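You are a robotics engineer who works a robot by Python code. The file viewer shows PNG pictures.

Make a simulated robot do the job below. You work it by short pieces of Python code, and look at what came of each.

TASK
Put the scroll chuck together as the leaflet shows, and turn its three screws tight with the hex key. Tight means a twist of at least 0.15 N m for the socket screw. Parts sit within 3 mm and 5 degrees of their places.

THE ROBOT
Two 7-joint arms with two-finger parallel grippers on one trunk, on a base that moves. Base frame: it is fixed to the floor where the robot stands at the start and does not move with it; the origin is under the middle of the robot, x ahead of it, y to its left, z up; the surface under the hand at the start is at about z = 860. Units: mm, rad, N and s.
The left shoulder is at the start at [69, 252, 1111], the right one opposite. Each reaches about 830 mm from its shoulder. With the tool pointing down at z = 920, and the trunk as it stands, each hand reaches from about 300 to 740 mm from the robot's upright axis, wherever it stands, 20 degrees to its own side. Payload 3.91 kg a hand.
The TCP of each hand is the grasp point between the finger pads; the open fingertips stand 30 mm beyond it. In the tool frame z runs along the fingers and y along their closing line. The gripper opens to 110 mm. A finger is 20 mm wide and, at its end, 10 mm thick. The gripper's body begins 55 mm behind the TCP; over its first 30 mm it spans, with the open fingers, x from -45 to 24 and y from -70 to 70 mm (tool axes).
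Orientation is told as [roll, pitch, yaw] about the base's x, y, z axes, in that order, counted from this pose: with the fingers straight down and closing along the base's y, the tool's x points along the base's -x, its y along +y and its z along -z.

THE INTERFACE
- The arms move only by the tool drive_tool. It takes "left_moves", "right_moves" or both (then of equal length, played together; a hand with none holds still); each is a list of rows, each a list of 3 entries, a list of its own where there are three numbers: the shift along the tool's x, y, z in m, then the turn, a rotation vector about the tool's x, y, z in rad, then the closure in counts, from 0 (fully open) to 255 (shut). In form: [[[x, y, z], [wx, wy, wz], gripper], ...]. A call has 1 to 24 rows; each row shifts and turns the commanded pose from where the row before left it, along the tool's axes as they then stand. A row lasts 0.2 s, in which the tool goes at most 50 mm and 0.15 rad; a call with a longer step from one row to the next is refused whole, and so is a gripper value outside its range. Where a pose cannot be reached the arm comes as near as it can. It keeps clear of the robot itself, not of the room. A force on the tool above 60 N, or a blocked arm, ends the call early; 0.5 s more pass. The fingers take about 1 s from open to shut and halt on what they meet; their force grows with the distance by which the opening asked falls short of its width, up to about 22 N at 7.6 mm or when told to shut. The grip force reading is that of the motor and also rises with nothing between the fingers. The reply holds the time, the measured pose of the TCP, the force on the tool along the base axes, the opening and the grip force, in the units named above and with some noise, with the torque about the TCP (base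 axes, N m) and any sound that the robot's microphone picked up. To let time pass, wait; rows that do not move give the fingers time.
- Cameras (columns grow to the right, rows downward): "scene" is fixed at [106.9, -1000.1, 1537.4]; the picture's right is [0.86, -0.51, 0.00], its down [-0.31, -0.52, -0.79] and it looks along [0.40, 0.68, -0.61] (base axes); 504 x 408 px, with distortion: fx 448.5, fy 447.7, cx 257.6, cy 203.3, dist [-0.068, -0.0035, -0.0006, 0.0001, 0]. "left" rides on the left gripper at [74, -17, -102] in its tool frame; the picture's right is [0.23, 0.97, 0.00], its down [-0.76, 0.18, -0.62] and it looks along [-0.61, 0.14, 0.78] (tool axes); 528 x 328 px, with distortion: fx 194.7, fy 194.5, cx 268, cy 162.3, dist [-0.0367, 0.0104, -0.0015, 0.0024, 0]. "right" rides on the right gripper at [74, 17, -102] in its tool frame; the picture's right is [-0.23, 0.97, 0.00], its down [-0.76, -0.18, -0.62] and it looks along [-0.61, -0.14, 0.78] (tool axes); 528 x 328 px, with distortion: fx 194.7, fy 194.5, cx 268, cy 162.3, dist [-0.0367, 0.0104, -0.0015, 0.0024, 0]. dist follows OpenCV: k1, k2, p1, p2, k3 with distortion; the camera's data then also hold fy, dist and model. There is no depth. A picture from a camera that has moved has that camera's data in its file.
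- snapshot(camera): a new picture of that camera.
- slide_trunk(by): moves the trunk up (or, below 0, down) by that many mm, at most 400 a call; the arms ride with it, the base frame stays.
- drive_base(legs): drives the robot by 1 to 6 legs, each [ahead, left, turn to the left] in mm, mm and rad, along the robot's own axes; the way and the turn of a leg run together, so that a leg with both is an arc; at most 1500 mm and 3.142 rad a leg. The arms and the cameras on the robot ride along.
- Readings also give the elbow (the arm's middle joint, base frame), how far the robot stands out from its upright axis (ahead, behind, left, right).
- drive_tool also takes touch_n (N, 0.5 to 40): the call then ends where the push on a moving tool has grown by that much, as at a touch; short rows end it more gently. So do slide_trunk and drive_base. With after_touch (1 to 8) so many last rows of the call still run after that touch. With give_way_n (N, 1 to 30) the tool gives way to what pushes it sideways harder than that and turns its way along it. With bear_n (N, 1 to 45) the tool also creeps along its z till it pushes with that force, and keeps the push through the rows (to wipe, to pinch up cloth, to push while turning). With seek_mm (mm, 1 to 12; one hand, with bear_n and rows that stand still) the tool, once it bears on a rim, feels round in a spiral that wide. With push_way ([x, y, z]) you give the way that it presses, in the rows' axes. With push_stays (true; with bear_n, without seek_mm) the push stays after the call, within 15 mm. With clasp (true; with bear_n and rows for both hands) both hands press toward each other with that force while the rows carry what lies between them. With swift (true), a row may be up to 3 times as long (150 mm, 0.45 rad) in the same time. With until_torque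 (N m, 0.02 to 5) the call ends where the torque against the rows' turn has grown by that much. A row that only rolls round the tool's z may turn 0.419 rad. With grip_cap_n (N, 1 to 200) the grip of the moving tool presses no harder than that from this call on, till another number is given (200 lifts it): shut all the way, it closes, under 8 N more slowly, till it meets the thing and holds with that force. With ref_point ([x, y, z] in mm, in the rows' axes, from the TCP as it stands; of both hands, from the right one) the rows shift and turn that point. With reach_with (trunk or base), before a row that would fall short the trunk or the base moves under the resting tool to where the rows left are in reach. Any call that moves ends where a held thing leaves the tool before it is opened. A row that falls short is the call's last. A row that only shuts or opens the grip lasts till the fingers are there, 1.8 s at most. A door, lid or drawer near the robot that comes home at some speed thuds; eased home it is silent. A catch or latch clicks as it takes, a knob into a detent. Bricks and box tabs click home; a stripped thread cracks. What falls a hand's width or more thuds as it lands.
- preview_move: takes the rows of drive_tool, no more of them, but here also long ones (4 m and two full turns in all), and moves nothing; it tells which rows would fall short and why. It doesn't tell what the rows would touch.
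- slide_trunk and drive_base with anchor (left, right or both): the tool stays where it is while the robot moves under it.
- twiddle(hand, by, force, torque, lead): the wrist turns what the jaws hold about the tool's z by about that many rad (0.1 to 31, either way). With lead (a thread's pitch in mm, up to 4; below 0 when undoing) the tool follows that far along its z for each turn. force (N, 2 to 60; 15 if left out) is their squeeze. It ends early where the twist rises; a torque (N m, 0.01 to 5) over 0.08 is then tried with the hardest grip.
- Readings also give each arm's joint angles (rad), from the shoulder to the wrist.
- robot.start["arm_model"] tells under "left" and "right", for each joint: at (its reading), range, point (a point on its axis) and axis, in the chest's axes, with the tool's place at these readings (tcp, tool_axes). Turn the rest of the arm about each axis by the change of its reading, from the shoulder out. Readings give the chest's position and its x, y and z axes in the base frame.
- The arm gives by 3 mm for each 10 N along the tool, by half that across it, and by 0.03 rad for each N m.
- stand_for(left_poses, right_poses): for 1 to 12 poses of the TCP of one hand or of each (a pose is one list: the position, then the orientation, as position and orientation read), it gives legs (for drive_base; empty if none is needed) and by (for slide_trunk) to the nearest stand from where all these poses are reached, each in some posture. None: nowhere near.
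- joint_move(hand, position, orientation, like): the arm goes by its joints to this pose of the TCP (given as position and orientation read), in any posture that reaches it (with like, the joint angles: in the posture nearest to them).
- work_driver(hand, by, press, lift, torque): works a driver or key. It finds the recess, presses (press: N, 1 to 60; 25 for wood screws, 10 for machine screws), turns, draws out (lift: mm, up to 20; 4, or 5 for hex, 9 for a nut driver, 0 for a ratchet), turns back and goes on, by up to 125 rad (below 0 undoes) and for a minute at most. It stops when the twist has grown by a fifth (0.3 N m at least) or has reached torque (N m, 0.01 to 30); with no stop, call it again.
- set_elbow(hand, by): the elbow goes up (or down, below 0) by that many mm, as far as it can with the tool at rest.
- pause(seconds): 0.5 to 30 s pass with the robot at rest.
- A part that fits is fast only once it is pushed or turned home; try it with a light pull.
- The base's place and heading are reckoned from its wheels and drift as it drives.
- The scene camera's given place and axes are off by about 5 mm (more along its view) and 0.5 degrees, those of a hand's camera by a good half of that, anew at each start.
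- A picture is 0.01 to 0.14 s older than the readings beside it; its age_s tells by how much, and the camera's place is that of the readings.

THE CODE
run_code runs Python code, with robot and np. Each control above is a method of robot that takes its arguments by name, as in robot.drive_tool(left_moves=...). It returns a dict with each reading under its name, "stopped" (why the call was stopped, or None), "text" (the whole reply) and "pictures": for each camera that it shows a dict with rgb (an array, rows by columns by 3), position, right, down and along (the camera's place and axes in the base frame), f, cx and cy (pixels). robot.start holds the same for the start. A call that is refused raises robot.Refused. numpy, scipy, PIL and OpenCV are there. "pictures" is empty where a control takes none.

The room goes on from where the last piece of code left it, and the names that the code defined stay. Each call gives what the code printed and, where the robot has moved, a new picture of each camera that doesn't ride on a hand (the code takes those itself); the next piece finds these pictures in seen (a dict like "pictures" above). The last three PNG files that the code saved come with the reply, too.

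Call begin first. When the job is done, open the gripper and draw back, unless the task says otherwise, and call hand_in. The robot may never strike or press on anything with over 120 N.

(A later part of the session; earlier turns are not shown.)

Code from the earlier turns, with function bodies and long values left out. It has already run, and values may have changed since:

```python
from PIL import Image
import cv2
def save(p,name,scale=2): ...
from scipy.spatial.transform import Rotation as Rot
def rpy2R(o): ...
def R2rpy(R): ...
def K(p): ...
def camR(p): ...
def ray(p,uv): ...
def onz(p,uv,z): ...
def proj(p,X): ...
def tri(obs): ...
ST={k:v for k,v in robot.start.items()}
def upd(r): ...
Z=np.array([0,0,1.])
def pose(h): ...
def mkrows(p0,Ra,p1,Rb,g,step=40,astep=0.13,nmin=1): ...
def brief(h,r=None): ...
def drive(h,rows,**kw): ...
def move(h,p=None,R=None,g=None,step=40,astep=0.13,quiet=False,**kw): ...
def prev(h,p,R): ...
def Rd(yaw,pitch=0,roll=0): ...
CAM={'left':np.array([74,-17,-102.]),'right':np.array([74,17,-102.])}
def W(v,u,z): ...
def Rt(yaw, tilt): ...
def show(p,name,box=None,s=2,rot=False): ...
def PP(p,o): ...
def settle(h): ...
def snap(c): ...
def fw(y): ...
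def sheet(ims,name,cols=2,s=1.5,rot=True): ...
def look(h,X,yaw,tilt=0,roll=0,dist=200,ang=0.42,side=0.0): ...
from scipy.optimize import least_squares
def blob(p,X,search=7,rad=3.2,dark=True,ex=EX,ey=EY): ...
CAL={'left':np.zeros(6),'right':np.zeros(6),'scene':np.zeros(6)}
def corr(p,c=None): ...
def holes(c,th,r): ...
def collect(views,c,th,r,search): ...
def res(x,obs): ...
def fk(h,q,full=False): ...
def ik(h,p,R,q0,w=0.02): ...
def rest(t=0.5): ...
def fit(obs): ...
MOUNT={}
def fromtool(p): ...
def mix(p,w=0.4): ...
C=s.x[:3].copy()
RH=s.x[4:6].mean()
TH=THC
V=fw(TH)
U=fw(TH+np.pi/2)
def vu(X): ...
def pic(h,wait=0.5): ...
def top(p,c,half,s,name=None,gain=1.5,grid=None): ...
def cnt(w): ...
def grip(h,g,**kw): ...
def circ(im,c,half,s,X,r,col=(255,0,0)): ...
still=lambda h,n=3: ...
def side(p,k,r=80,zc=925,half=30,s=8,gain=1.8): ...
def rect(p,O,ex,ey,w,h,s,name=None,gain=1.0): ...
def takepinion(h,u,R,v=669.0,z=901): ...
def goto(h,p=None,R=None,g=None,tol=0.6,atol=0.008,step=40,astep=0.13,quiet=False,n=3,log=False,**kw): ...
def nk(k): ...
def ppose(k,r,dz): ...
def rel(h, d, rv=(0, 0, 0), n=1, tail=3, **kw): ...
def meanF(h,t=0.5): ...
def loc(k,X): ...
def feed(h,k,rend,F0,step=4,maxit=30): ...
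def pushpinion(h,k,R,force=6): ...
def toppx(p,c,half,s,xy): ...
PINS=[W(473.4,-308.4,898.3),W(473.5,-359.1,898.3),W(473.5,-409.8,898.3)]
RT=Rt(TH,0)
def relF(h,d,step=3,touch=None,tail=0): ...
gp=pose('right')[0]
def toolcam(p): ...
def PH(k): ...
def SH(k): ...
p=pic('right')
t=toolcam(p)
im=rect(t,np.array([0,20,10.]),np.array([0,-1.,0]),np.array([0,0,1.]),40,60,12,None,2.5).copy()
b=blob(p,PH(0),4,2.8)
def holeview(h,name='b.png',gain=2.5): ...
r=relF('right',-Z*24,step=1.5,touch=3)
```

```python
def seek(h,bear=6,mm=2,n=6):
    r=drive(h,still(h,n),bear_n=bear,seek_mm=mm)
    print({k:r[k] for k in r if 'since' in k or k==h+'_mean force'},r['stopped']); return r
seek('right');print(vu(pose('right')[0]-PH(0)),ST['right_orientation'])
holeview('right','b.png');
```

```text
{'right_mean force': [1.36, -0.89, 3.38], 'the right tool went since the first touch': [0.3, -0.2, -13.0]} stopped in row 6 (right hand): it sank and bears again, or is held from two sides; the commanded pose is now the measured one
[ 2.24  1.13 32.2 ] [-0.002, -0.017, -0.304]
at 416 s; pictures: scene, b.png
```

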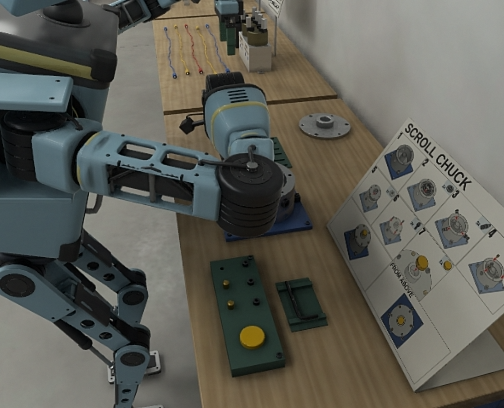

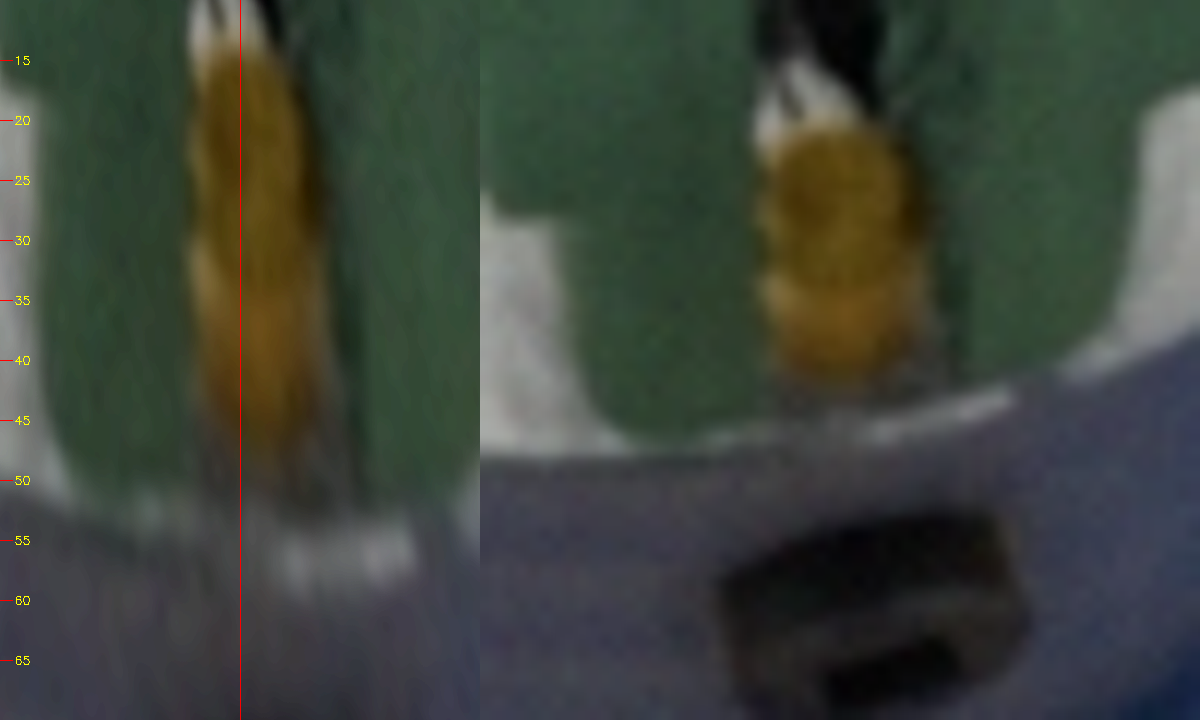

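```python
def letgo(h,w=24,up=45):
    grip(h,cnt(w)); rel(h,Z*up,n=4,tail=0)
def takesmall(h,X,ztcp,R,w=26):
    move(h,np.r_[X[:2],1025],R,g=cnt(w),quiet=True)
    goto(h,np.r_[X[:2],ztcp+16],R,n=2,tol=0.8,quiet=True)
    e=pose(h)[0]-np.r_[X[:2],ztcp]
    r=relF(h,-np.array([e[0]*.5,e[1]*.5,e[2]]),touch=4)
    if r['stopped']: print('STOP',r['stopped']);brief(h);return None
    grip(h,255); gp=pose(h)[0]; print('grasp offset',vu(gp-X),meanF(h))
    r=relF(h,Z*30,touch=8)
    if r['stopped']: print('STOP',r['stopped']);brief(h);return None
    move(h,np.r_[X[:2],1030],R,quiet=True)
    return gp-X
letgo('right')
off=takesmall('right',PINS[1],917.5,RT)
move('right',PH(1)+Z*80,RT)
goto('right',PH(1)+Z*54+V*(off@V)*0.6,RT,n=2,log=True)
holeview('right','b.png');
```

```text
right pos [474.3, -260.0, 979.9] rpy [-0.002, -0.017, -0.304] F [0.0, 0.1, -0.3] T [-0.02, 0.01, -0.03] w 24.9 gf 0.1 stop: None
right pos [346.7, -483.9, 916.4] rpy [-0.005, -0.004, -0.298] F [0.5, 0.9, 0.7] T [0.04, -0.08, 0.02] w 10.5 gf 22.2 stop: None
grasp offset [ 0.68 -0.78 18.1 ] [ 0.09  1.25 -0.55]
right pos [559.0, -348.2, 1026.9] rpy [0.006, 0.004, -0.301] F [0.1, -0.3, -0.3] T [0.0, 0.01, -0.03] w 10.5 gf 21.6 stop: None
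  err [-1.48  0.9   0.8 ] [0.004, 0.007, -0.0]
  err [-0.87 -1.42 -0.9 ] [-0.006, 0.002, -0.0]
  err [ 0.8  -2.06  1.  ] [-0.006, 0.004, -0.0]
right pos [555.9, -352.9, 1002.6] rpy [-0.006, -0.004, -0.3] F [0.2, -0.1, -0.2] T [-0.01, 0.0, -0.02] w 10.5 gf 22.1 stop: None
at 436 s; pictures: scene, b.png
```

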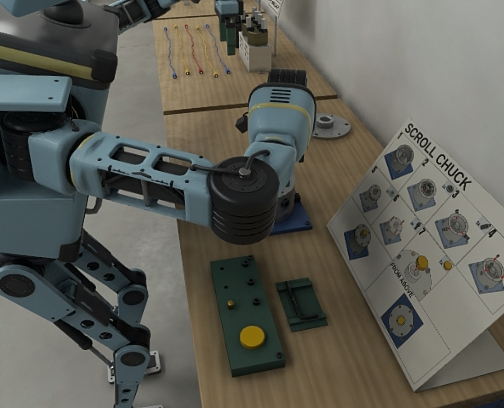

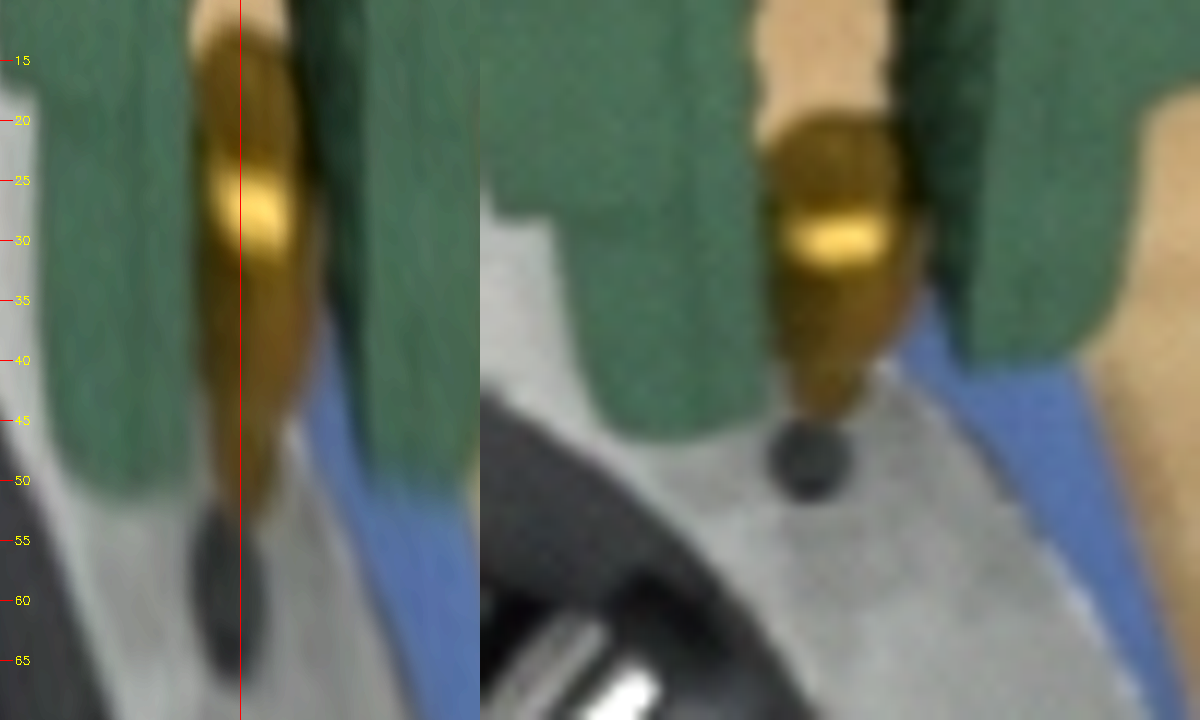

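```python
def insert(h,X,bear=6,mm=2):
    r=relF(h,-Z*24,step=1.5,touch=3);print('touch',vu(pose(h)[0]-X),r['stopped'] is not None)
    seek(h,bear,mm);print('end',vu(pose(h)[0]-X),ST[h+'_orientation'])
rel('right',U*1.2-V*1.4-Z*2); print(vu(pose('right')[0]-PH(1)))
holeview('right','a.png')
insert('right',PH(1))
holeview('right','b.png');
```

```text
[ 0.55  0.04 53.1 ]
touch [-0.79 -0.69 44.4 ] True
{'right_mean force': [-0.43, 1.07, 5.03], 'the right tool went since the first touch': [1.4, 0.8, -0.1]} None
end [ 0.41  0.84 32.3 ] [-0.005, 0.014, -0.293]
at 459 s; pictures: scene, a.png, b.png
```

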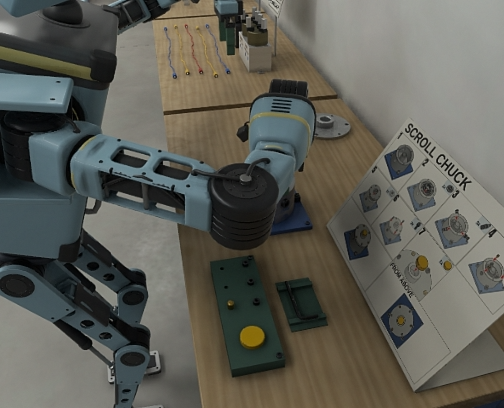

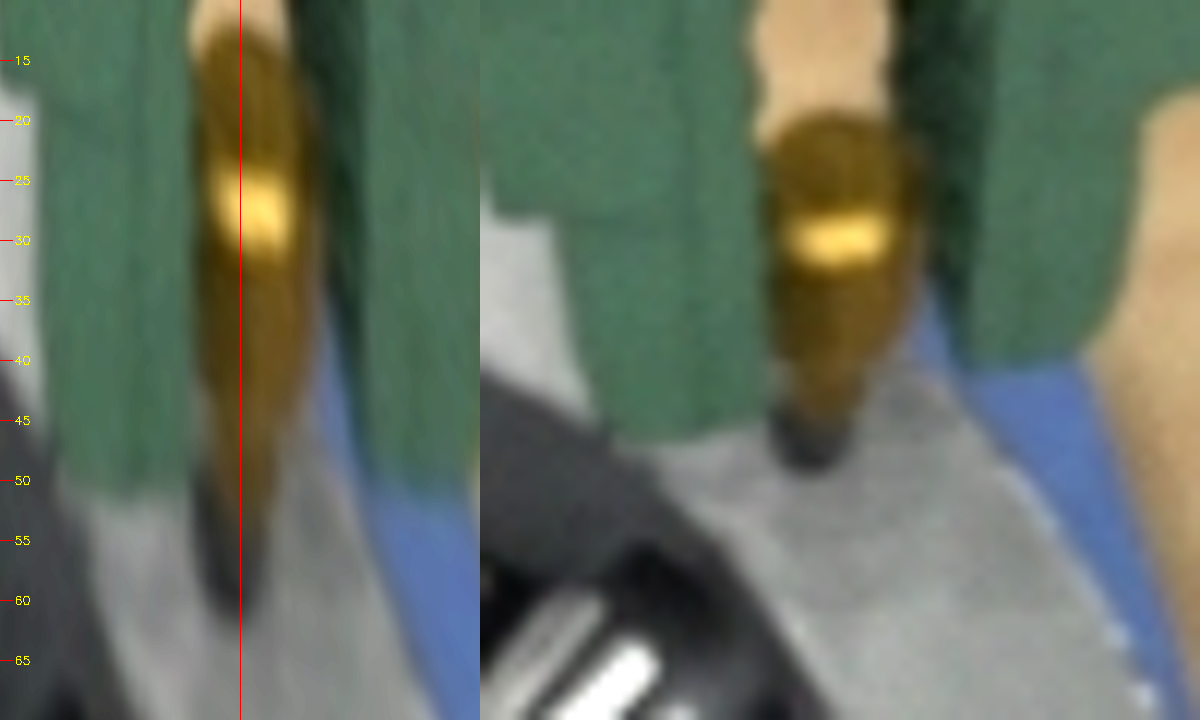

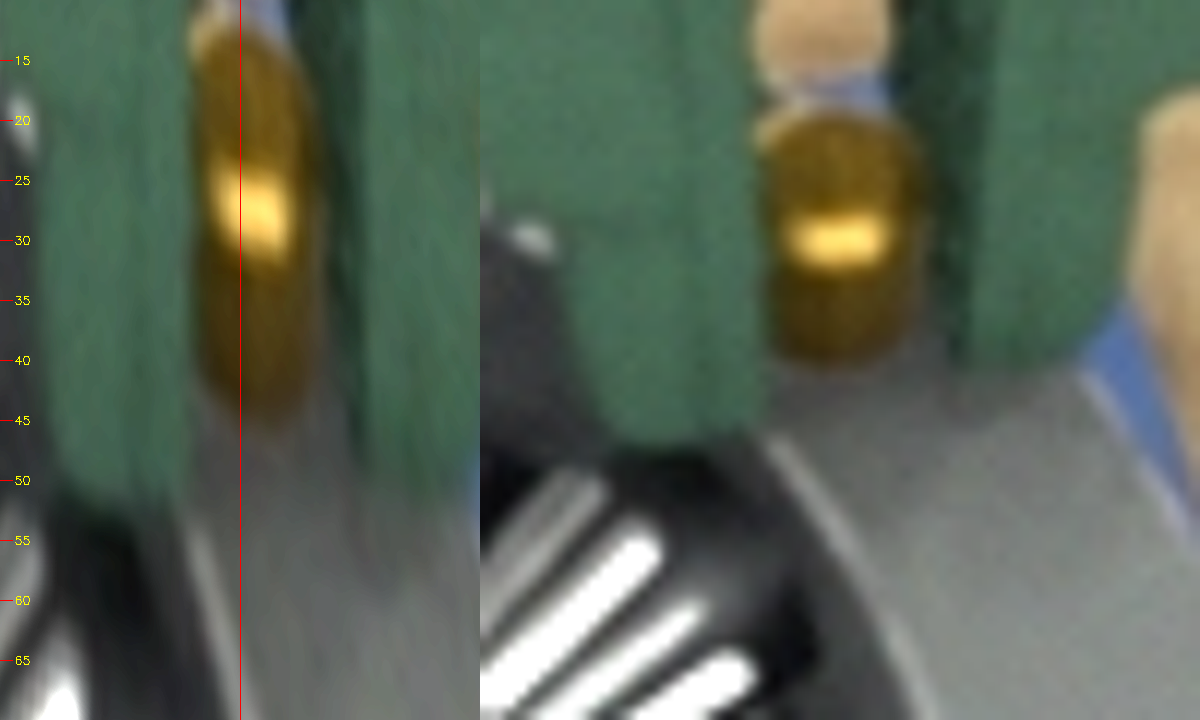

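```python
letgo('right')
move('right',PH(1)+Z*85,RT,quiet=True)
off=takesmall('right',PINS[2],917.5,RT)
move('right',PH(2)+Z*85,RT)
goto('right',PH(2)+Z*54+V*(off@V)*0.6,RT,n=2,log=True)
holeview('right','b.png');
```

```text
right pos [556.0, -350.4, 980.2] rpy [-0.005, 0.021, -0.294] F [-0.6, -0.3, 0.2] T [-0.02, -0.05, -0.01] w 24.6 gf 0.1 stop: None
right pos [331.0, -530.3, 918.1] rpy [0.001, -0.003, -0.306] F [-0.3, 0.5, -0.2] T [0.01, 0.01, 0.0] w 10.6 gf 22.5 stop: None
grasp offset [-0.61  0.95 19.8 ] [0.   0.49 0.01]
right pos [592.1, -233.3, 1032.1] rpy [-0.005, -0.002, -0.299] F [-0.2, 0.1, -0.3] T [-0.01, 0.0, 0.01] w 10.6 gf 21.6 stop: None
  err [ 0.49 -0.64  0.8 ] [-0.005, 0.002, 0.001]
  err [-0.97 -0.99 -0.8 ] [0.005, -0.002, 0.001]
  err [-0.63  1.32 -0.6 ] [-0.002, -0.005, -0.0]
right pos [591.1, -231.6, 1001.0] rpy [-0.002, 0.005, -0.3] F [-0.7, 0.4, -0.9] T [-0.03, 0.0, 0.0] w 10.6 gf 21.7 stop: None
at 482 s; pictures: scene, b.png
```

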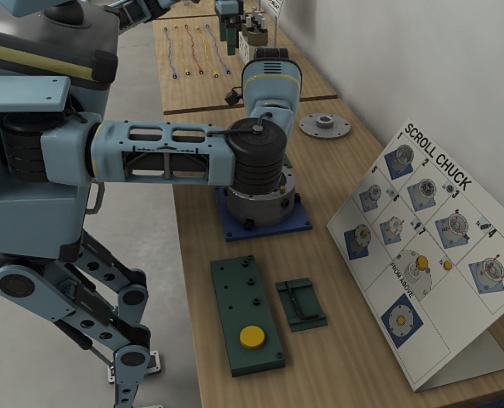

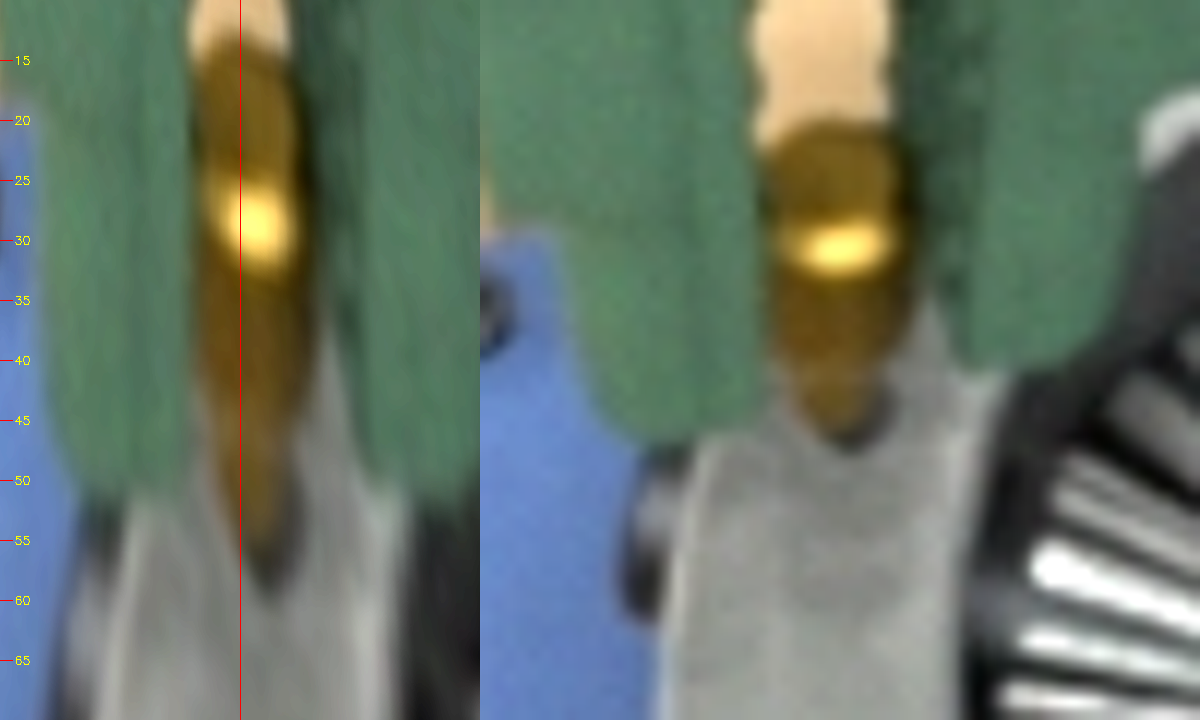

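```python
def insert(h,X,zdone,bear=6,mm=2,down=24):
    r=relF(h,-Z*down,step=1.5,touch=3);print('touch',vu(pose(h)[0]-X),r['stopped'] is not None)
    r=drive(h,still(h,10),bear_n=4);d=vu(pose(h)[0]-X);print('bear',d,r.get(h+'_mean force'),r['stopped'])
    if d[2]>zdone:
        seek(h,bear,mm);print('end',vu(pose(h)[0]-X),ST[h+'_orientation'])
rel('right',-U*1.5+V*1.0); print(vu(pose('right')[0]-PH(2)))
holeview('right','a.png')
insert('right',PH(2),35.5)
holeview('right','b.png');
```

```text
[ 1.1  -0.76 53.5 ]
touch [ 1.13 -1.17 35.  ] True
bear [ 0.98 -2.05 33.4 ] [-2.81, 0.95, 3.19] None
at 490 s; pictures: scene, a.png, b.png
```

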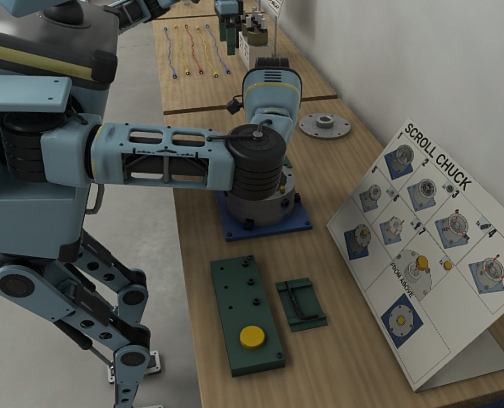

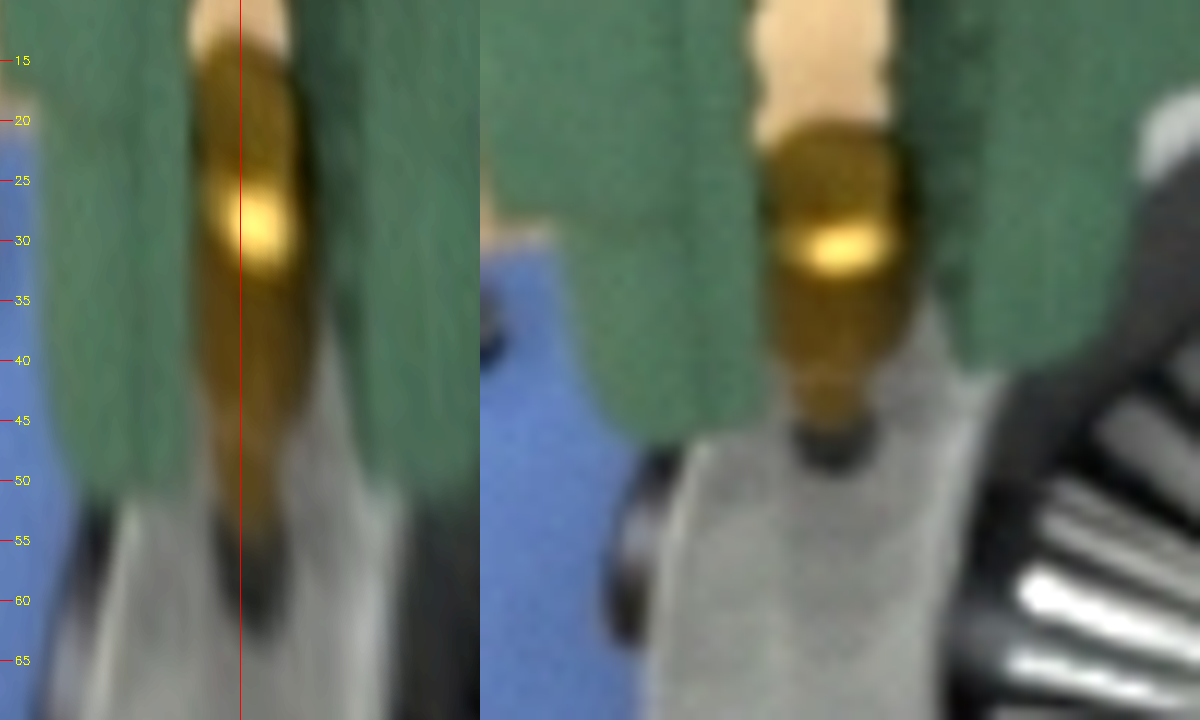

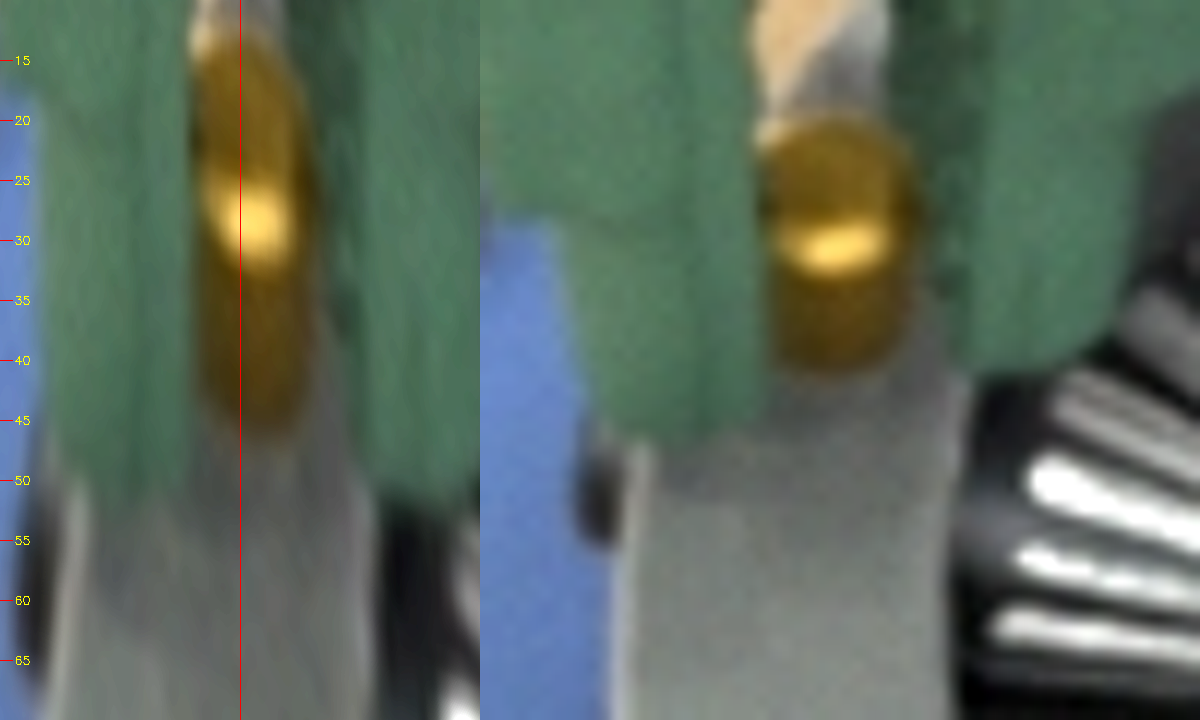

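```python
letgo('right')
move('right',PH(2)+Z*85,RT,g=0,quiet=True)
tp,R=look('right',C,TH,tilt=0.35,dist=235,side=-0.08,ang=0.45)
r=prev('right',tp,R);move('right',tp,R)
p=pic('right');show(p,'a.png',box=(160,0,400,180),s=5,rot=True)
c=C+Z*13.5;im=top(p,c,90,5,grid=10,gain=2).copy()
for k in range(3): circ(im,c,90,5,PH(k),6)
Image.fromarray(im).save('b.png')
```

```text
right pos [593.8, -234.5, 981.8] rpy [-0.003, 0.007, -0.299] F [0.2, 1.1, 0.7] T [0.01, -0.01, 0.03] w 24.8 gf 0.0 stop: None
every row is in reach
right pos [477.6, -263.9, 1040.0] rpy [0.003, -0.348, -0.299] F [0.0, -0.2, -0.4] T [0.01, 0.02, 0.02] w 109.7 gf 0.0 stop: None
at 495 s; pictures: scene, a.png, b.png
```

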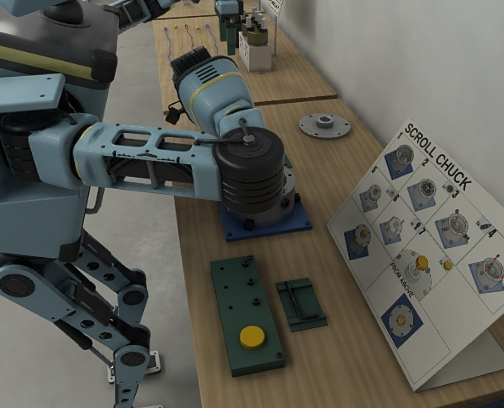

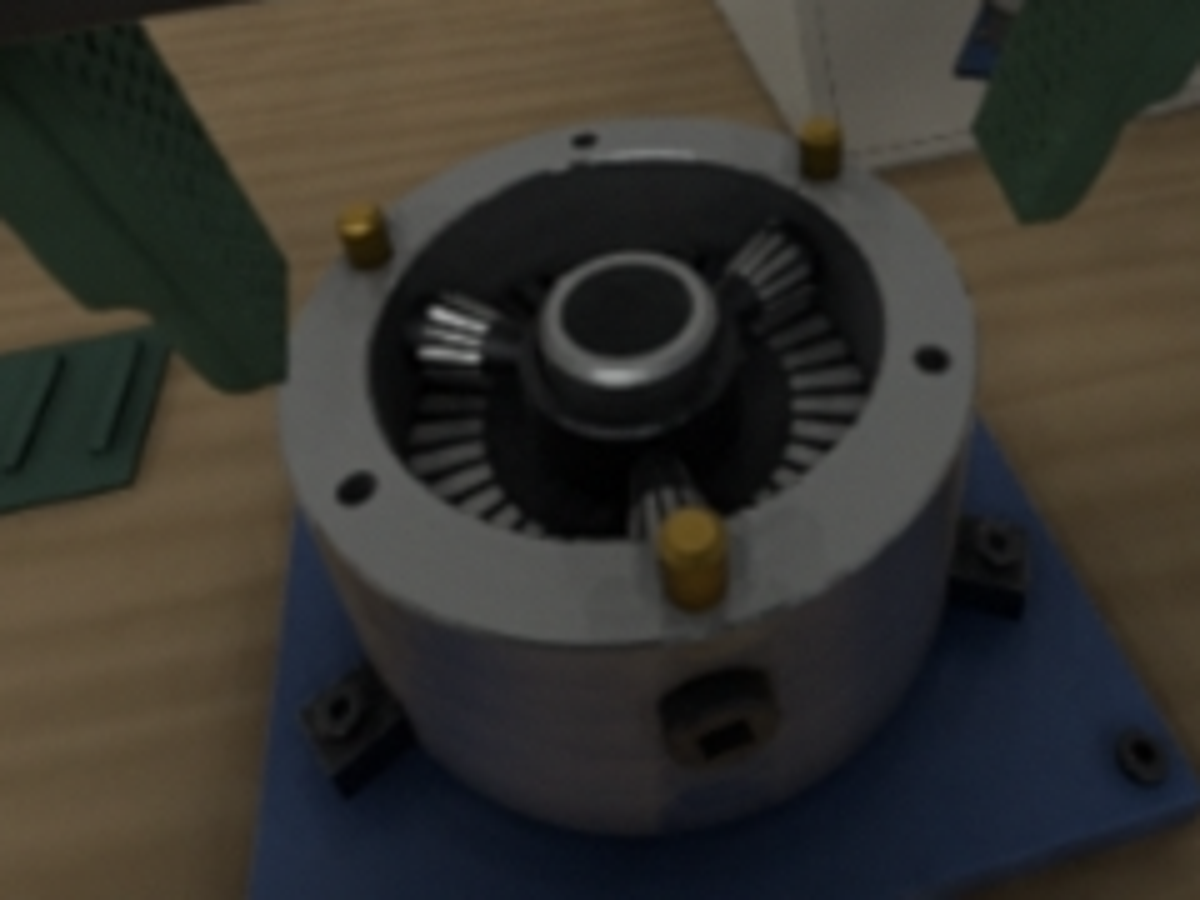

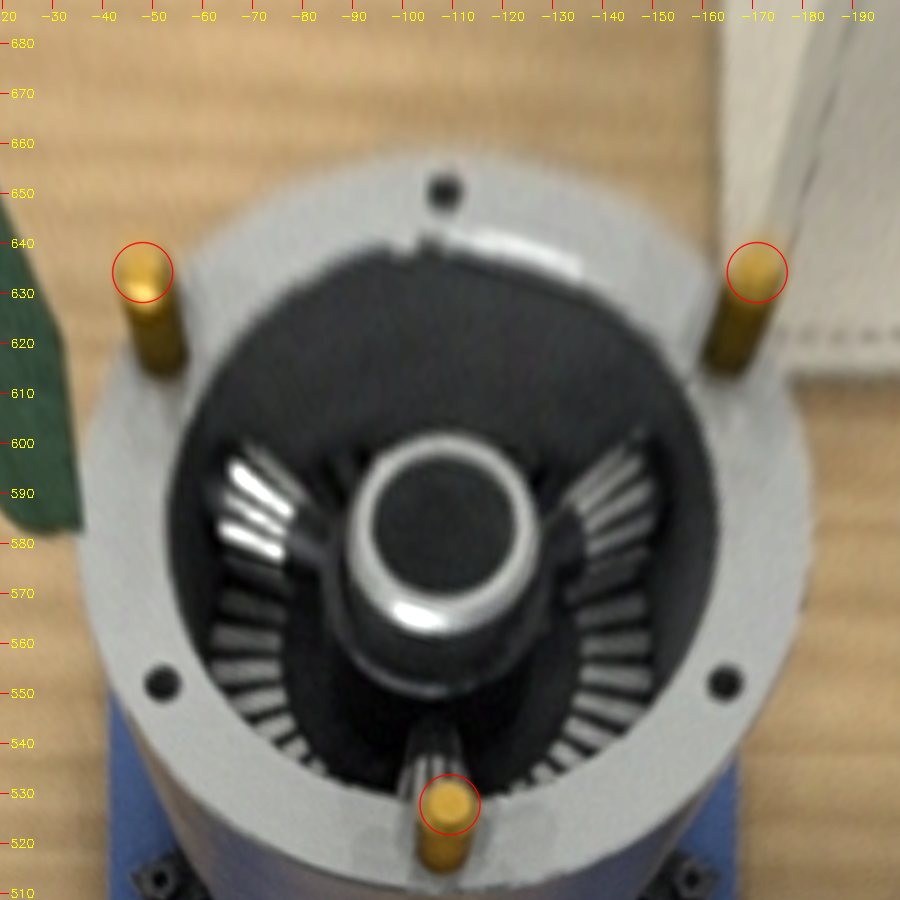

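```python
move('right',W(520,-420,1150),Rt(TH-0.8,0))
r=upd(robot.slide_trunk(by=-70)); brief('right');brief('left');print(ST['chest position'],ST['trunk travel left (down, up)'])
VC=[]
for a in [dict(yaw=TH,tilt=0.3,dist=260,ang=0.5),dict(yaw=TH+0.9,tilt=0.45,dist=240,ang=0.5),dict(yaw=TH-0.7,tilt=0.45,dist=240,ang=0.5)]:
    tp,R=look('left',W(885,245,880),side=0.05,**a); print(vu(tp))
    r=prev('left',tp,R)
    if 'every row' not in r['text']: continue
    move('left',tp,R); VC.append(pic('left'))
sheet([p['rgb'] for p in VC],'a.png',rot=True)
sheet([top(p,W(885,245,870),100,3.5,grid=20) for p in VC],'b.png',rot=False,s=1)
```

```text
right pos [371.6, -555.6, 1150.9] rpy [0.005, 0.0, -1.099] F [-0.5, -0.4, 0.5] T [-0.06, 0.0, -0.02] w 109.7 gf 0.1 stop: None
right pos [375.1, -552.3, 1082.3] rpy [0.009, -0.001, -1.099] F [-1.5, -0.8, -0.6] T [0.01, -0.01, 0.01] w 109.7 gf 0.1 stop: None
left pos [661.0, 107.4, 1078.3] rpy [0.0, 0.0, -0.298] F [0.2, 0.6, -0.1] T [0.01, 0.0, 0.03] w 109.6 gf 0.0 stop: None
[192.6, -84.1, 1123.7] [-377.0, 138.0]
[799.56 249.01 985.34]
every row is in reach
left pos [840.3, 5.6, 986.0] rpy [0.003, -0.295, -0.298] F [0.1, -0.6, 0.1] T [0.04, -0.03, -0.02] w 109.6 gf 0.1 stop: None
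[828.88 182.33 959.77]
every row is in reach
left pos [842.2, -71.4, 956.5] rpy [-0.003, -0.454, 0.601] F [0.8, 0.6, -0.5] T [-0.01, -0.01, -0.03] w 109.6 gf 0.1 stop: None
[824.   302.93 959.77]
every row is in reach
left pos [876.5, 45.2, 960.8] rpy [-0.002, -0.451, -1.004] F [-0.2, -0.8, -0.3] T [-0.02, -0.02, -0.02] w 109.6 gf 0.1 stop: None
at 507 s; pictures: scene, a.png, b.png
```

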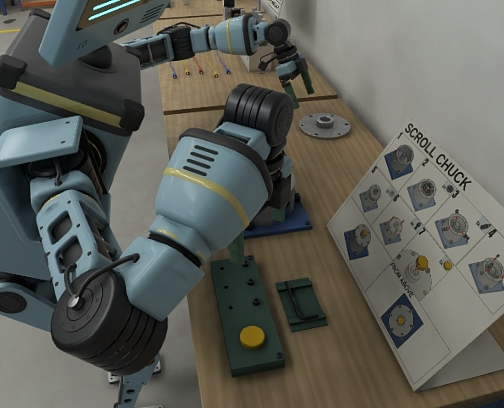

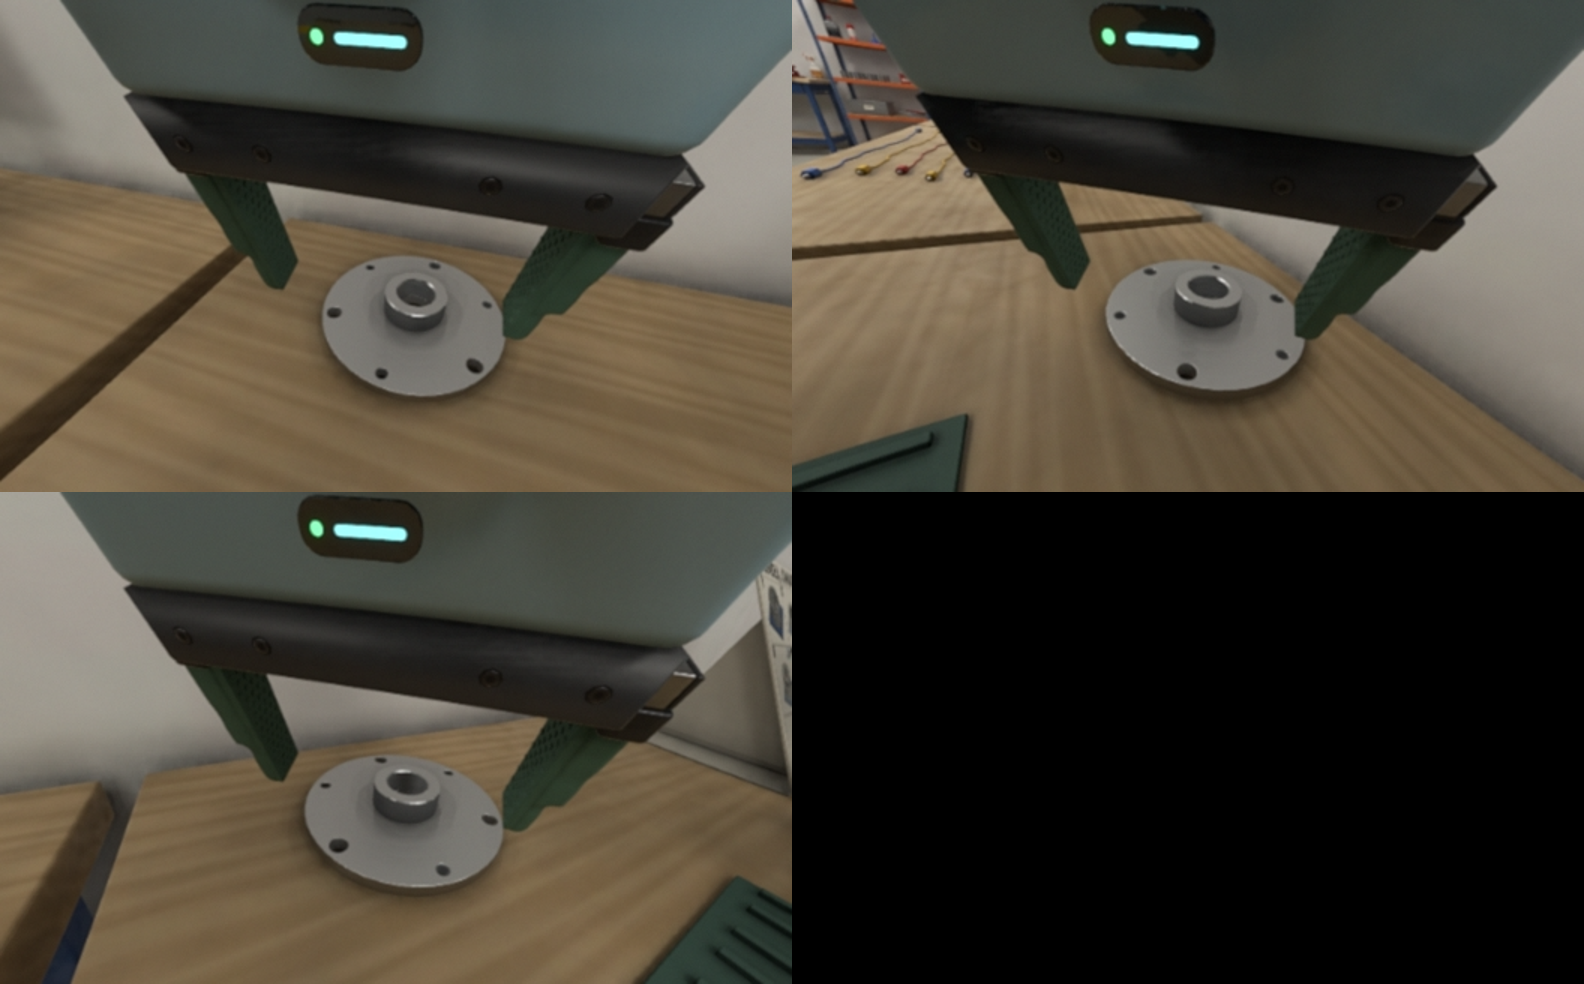

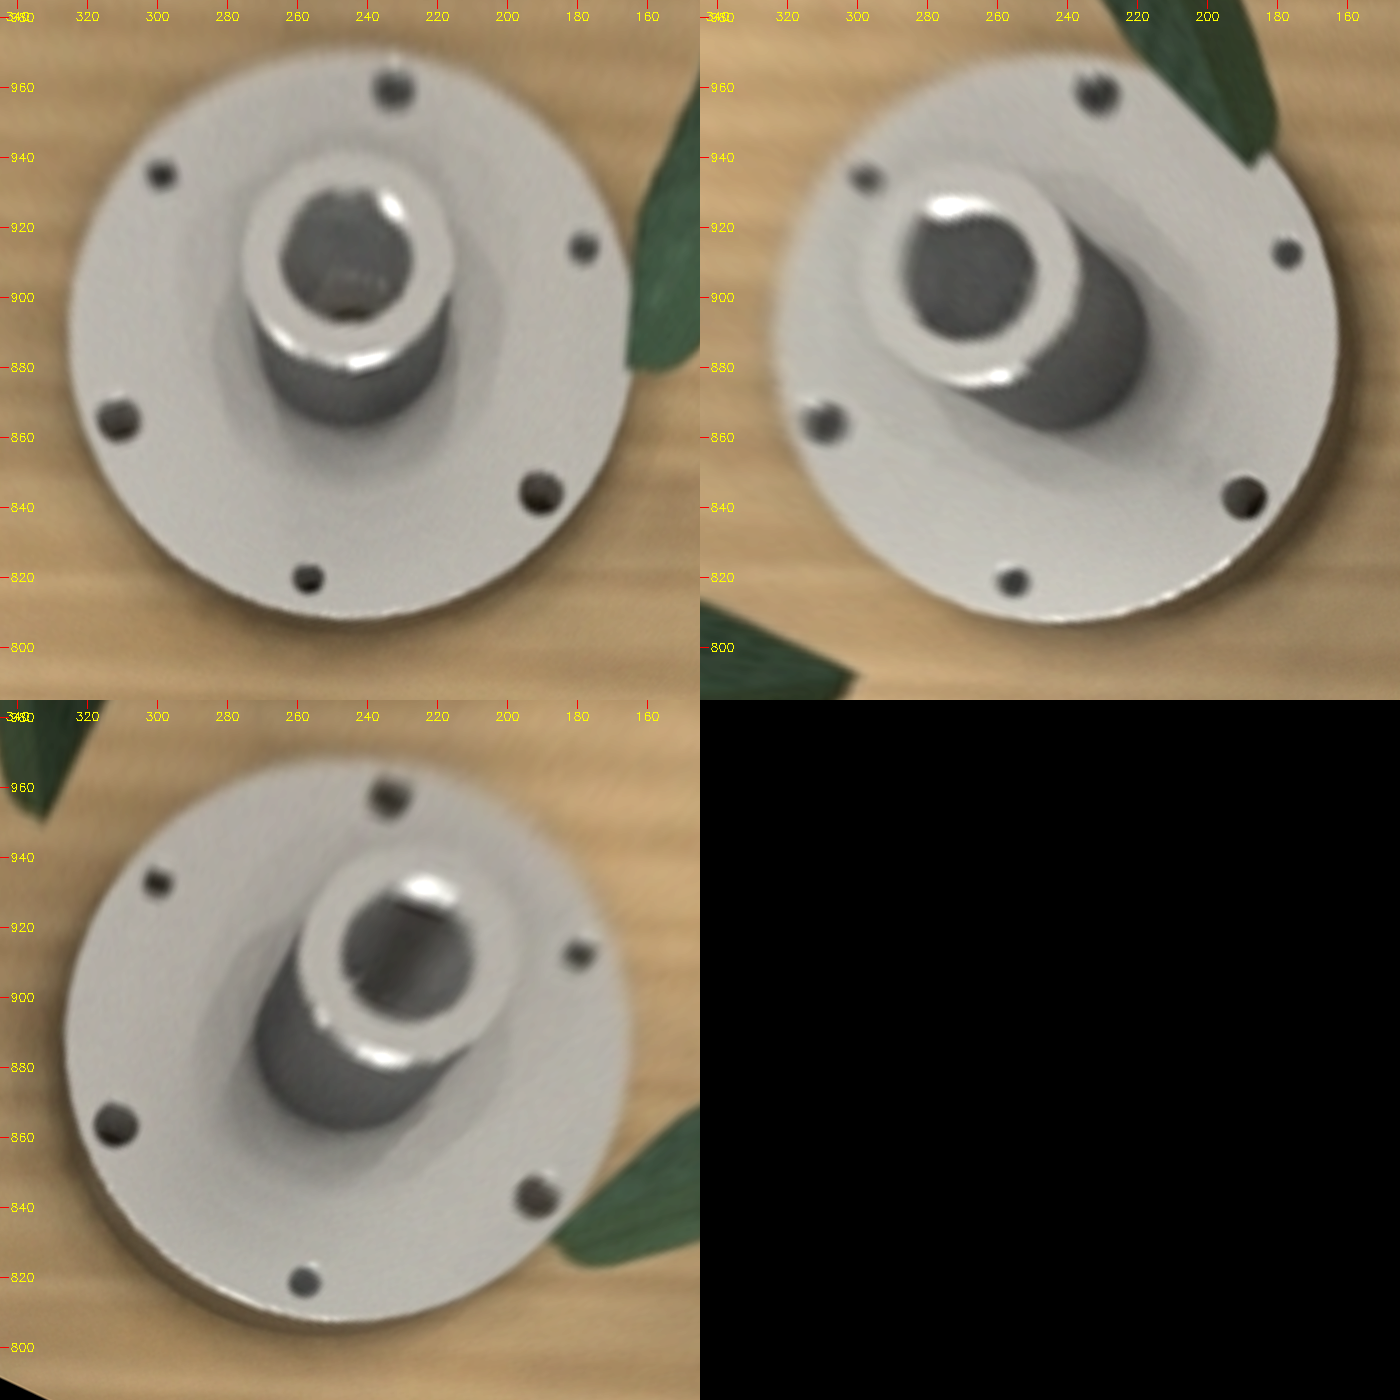

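```python
def fitcover(views,c,th,search=5,cams=None,verbose=True):
    ob=[]
    for i,p in enumerate(views):
        for k in range(6):
            X=c+RH*fw(th+k*np.pi/3)
            b=blob(p,X,search,6.3 if k%2==0 else 4.4)
            if b and b[1]>5: ob.append((p,k,proj(p,b[0])[0],i))
    def f(x): return np.concatenate([proj(p,x[:3]+RH*fw(x[3]+k*np.pi/3))[0]-uv for p,k,uv,i in ob])
    s=least_squares(f,np.r_[c,th],loss='soft_l1',f_scale=0.5)
    if verbose: print(len(ob),vu(s.x[:3]),s.x[3]-TH,np.abs(s.fun).mean())
    return s.x
xc=fitcover(VC,W(889,244.5,869),TH-0.17)
offs=[(0,0),(700,0),(0,700)]
X,e=tri([toppx(p,W(885,245,870),100,3.5,np.array(xy)-o) for p,xy,o in zip(VC,[(348,256),(969,272),(407,956)],offs)]);print('hub top',vu(X),e)
move('left',W(830,245,1000),Rt(TH,0.25),g=cnt(75))
for t in (0.15,0.2,0.25,0.3):
    Rc=Rt(TH,t); tp=np.r_[xc[:2],881]-Rc[:,2]*22
    print(t,ik('left',tp,Rc,np.array(ST['left_joint angles']))); prev('left',tp,Rc)
```

```text
18 [889.24 244.68 868.75] -0.17364777505808665 0.22777908289708926
hub top [890.02 244.77 888.71] [array([ 0.2, -0.6]), array([-0.2,  0.1]), array([0. , 0.5])]
left pos [865.9, -11.5, 1002.3] rpy [0.002, -0.246, -0.299] F [0.0, -0.5, -0.4] T [0.02, 0.0, -0.01] w 74.9 gf 0.0 stop: None
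0.15 (array([ 1.99,  0.31, -1.37,  0.59,  1.34, -1.45,  0.28]), np.float64(0.00028937282279924256), np.float64(0.5550777788023702))
every row is in reach
0.2 (array([ 1.97,  0.37, -1.38,  0.73,  1.33, -1.41,  0.35]), np.float64(0.00014945301298308398), np.float64(0.5935657716848666))
every row is in reach
0.25 (array([ 1.96,  0.43, -1.38,  0.84,  1.29, -1.38,  0.41]), np.float64(0.00010863802582268275), np.float64(0.6292634389942549))
every row is in reach
0.3 (array([ 1.94,  0.47, -1.36,  0.93,  1.25, -1.34,  0.46]), np.float64(9.030582493777393e-05), np.float64(0.662656572966746))
every row is in reach
at 509 s; pictures: scene
```

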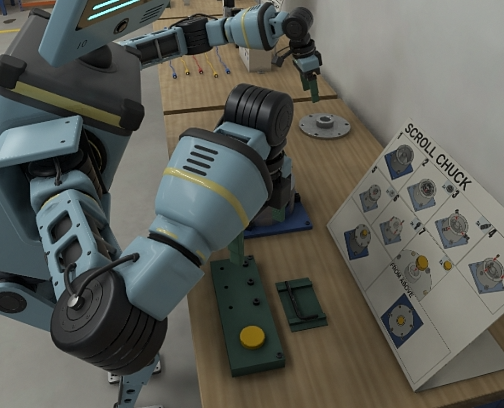

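```python
TAU=0.15;Rc=Rt(TH,TAU); tp=np.r_[xc[:2],880.5]-Rc[:,2]*22
move('left',tp+Z*50,Rc)
goto('left',tp+Z*14,Rc,n=2,log=True)
e=pose('left')[0]-tp
r=relF('left',-np.array([e[0]*.5,e[1]*.5,e[2]]),touch=4);print(r['stopped'],vu(pose('left')[0]-tp))
pB=pic('left')
grip('left',255); gC=pose('left'); print(vu(gC[0]-tp))
relF('left',Z*25,step=4)
print(meanF('left'));brief('left')
p=pic('left');show(p,'a.png',s=2,rot=True)
```

```text
left pos [918.7, -27.3, 951.7] rpy [0.0, -0.152, -0.299] F [0.4, -0.2, -0.7] T [-0.01, 0.02, 0.0] w 74.9 gf 0.0 stop: None
  err [ 1.36 -2.65 -0.55] [0.0, 0.002, 0.001]
  err [-0.09  0.67  0.35] [0.0, 0.002, 0.001]
  err [-0.16  0.54  0.45] [0.0, 0.002, 0.001]
left pos [918.7, -27.4, 916.7] rpy [0.0, -0.152, -0.299] F [-0.1, 0.0, -0.9] T [-0.02, -0.03, 0.01] w 74.9 gf 0.0 stop: None
None [-0.99  0.18 -0.55]
left pos [918.0, -28.0, 901.8] rpy [0.003, -0.145, -0.3] F [-0.1, -0.7, 0.6] T [0.03, 0.0, 0.01] w 53.7 gf 22.1 stop: None
[-0.65 -0.24 -0.45]
[ -0.26  -0.04 -16.87]
left pos [918.4, -26.9, 923.6] rpy [0.001, -0.14, -0.3] F [0.2, -0.5, -17.1] T [0.02, 0.04, -0.03] w 53.7 gf 21.9 stop: None
at 520 s; pictures: scene, a.png
```

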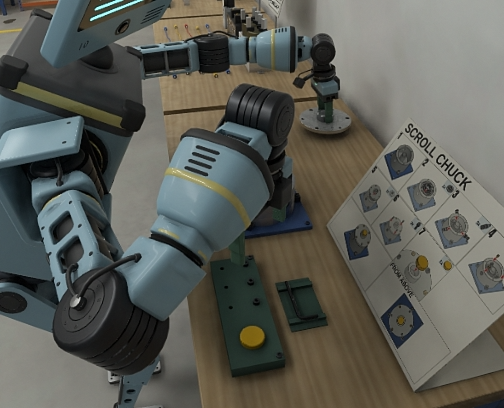

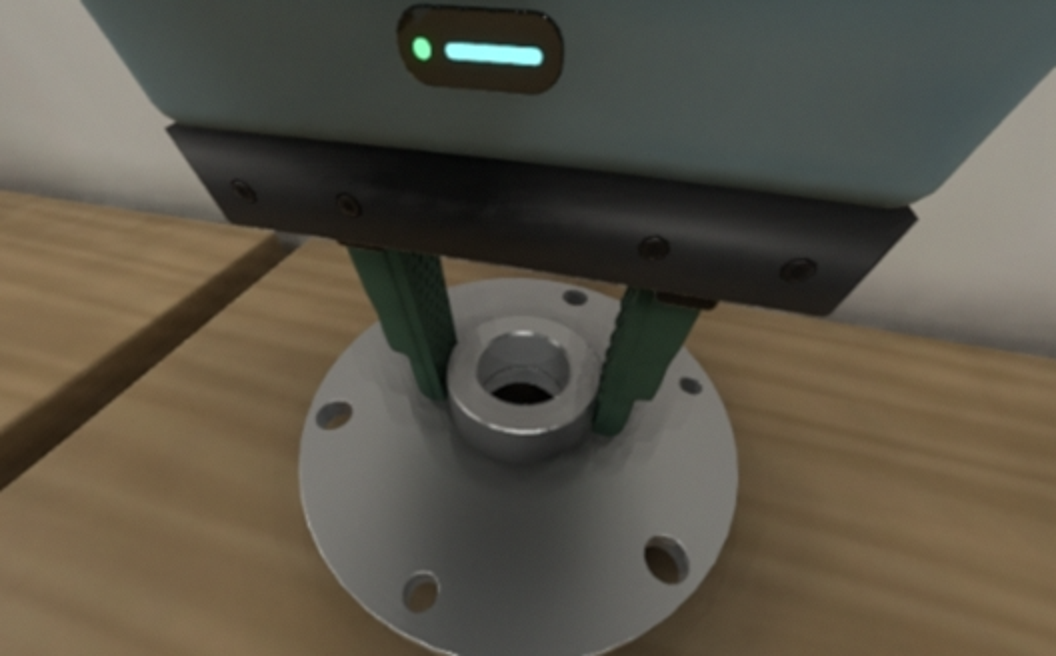

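```python
p1=p; rest(2.0); p2=pic('left')
def shift(a,b,box):
    x0,y0,x1,y1=box; A_=a['rgb'][y0:y1,x0:x1].mean(2).astype('f4');B_=b['rgb'][y0:y1,x0:x1].mean(2).astype('f4')
    w=np.eye(2,3,dtype='f4'); cc,w=cv2.findTransformECC(A_,B_,w,cv2.MOTION_TRANSLATION); return w[:,2]
for box in [(175,30,215,65),(300,15,335,50),(345,105,375,135),(245,110,290,170)]:
    print(box,shift(pB,p1,box),shift(p1,p2,box))
brief('left')
```

```text
(175, 30, 215, 65) [ 1.26 -0.1 ] [-0.06  0.06]
(300, 15, 335, 50) [-0.02 -0.91] [-0.16 -0.13]
(345, 105, 375, 135) [ 0.11 -0.08] [ 0.01 -0.24]
(245, 110, 290, 170) [ 0.57 -0.87] [-0.   -0.13]
left pos [918.2, -27.1, 923.3] rpy [0.001, -0.14, -0.3] F [-0.2, 0.2, -17.1] T [0.02, 0.07, -0.01] w 53.7 gf 22.3 stop: None
at 522 s; pictures: scene
```

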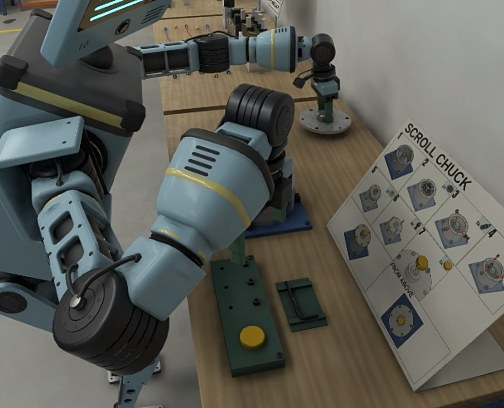

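```python
pg,Rg=gC
ct=Rg.T@(xc[:3]-pg); Rct=Rg.T@Rot.from_euler('z',xc[3]).as_matrix()   # cover frame in the tool; its x points at a large hole
def coverpnp(p,ct,Rct,search=3):
    t=toolcam(p); ob=[]
    for k in range(6):
        Xl=RH*fw(k*np.pi/3); X=ct+Rct@Xl
        b=blob(t,X,search,6.3 if k%2==0 else 4.4,ex=Rct[:,0],ey=Rct[:,1])
        if b: print(k,Rct.T@(b[0]-X),round(b[1],1))
coverpnp(p2,ct,Rct)
def tool_for(cw,thw):
    Rw=Rot.from_euler('z',thw).as_matrix(); Rtool=Rw@Rct.T; return cw-Rtool@ct,Rtool
THW=TH-np.pi/3
tpH,RHv=tool_for(C+Z*(8.75+14+11),THW); print(vu(tpH),R2rpy(RHv))
move('left',W(860,235,975),Rc,step=12)
move('left',W(770,150,1030),Rt(TH-0.4,TAU),step=15,astep=0.06)
prev('left',tpH+Z*12,RHv)
move('left',tpH+Z*12,RHv,step=15,astep=0.06)
goto('left',tpH,RHv,n=2,step=6,log=True)
p=pic('left');show(p,'a.png',s=2.5,rot=True); coverpnp(p,ct,Rct)
```

```text
0 [ 0.84  0.5  -0.  ] 16.3
1 [ 1.09 -0.96 -0.  ] 0.2
2 [-1.1   0.44 -0.  ] 17.6
3 [-1.49 -0.53 -0.  ] 4.2
4 [-0.99 -0.12 -0.  ] 12.2
5 [ 0.13 -0.19  0.  ] 17.4
[ 595.95 -106.55 1014.4 ] [ 0.   -0.15 -1.17]
left pos [889.1, -30.7, 976.5] rpy [-0.003, -0.148, -0.299] F [-0.2, 0.2, -17.0] T [0.01, 0.09, 0.02] w 53.7 gf 22.3 stop: None
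left pos [779.5, -83.7, 1030.1] rpy [0.002, -0.151, -0.706] F [-0.3, 0.9, -16.1] T [0.05, 0.05, 0.01] w 53.4 gf 21.4 stop: None
every row is in reach
left pos [539.7, -280.0, 1023.9] rpy [0.004, -0.15, -1.172] F [0.3, 0.2, -16.7] T [0.05, 0.02, -0.02] w 53.4 gf 21.1 stop: None
  err [0.59 1.9  0.7 ] [0.0, 0.004, 0.003]
  err [-0.81  0.32  1.7 ] [-0.0, 0.001, 0.004]
  err [-1.52 -0.42 -0.8 ] [-0.0, 0.001, 0.004]
left pos [536.3, -277.8, 1013.6] rpy [0.002, -0.146, -1.17] F [0.0, 0.1, -16.4] T [0.08, 0.04, -0.01] w 53.4 gf 22.1 stop: None
0 [-6.87  1.41 -0.  ] 28.0
1 [8.12 4.97 0.  ] 0.4
2 [-5.27 -4.12  0.  ] 46.8
3 [-2.17 -4.12 -0.  ] 8.4
4 [-0.6  -1.09 -0.  ] 14.7
5 [-3.06  2.11  0.  ] 19.7
at 535 s; pictures: scene, a.png
```

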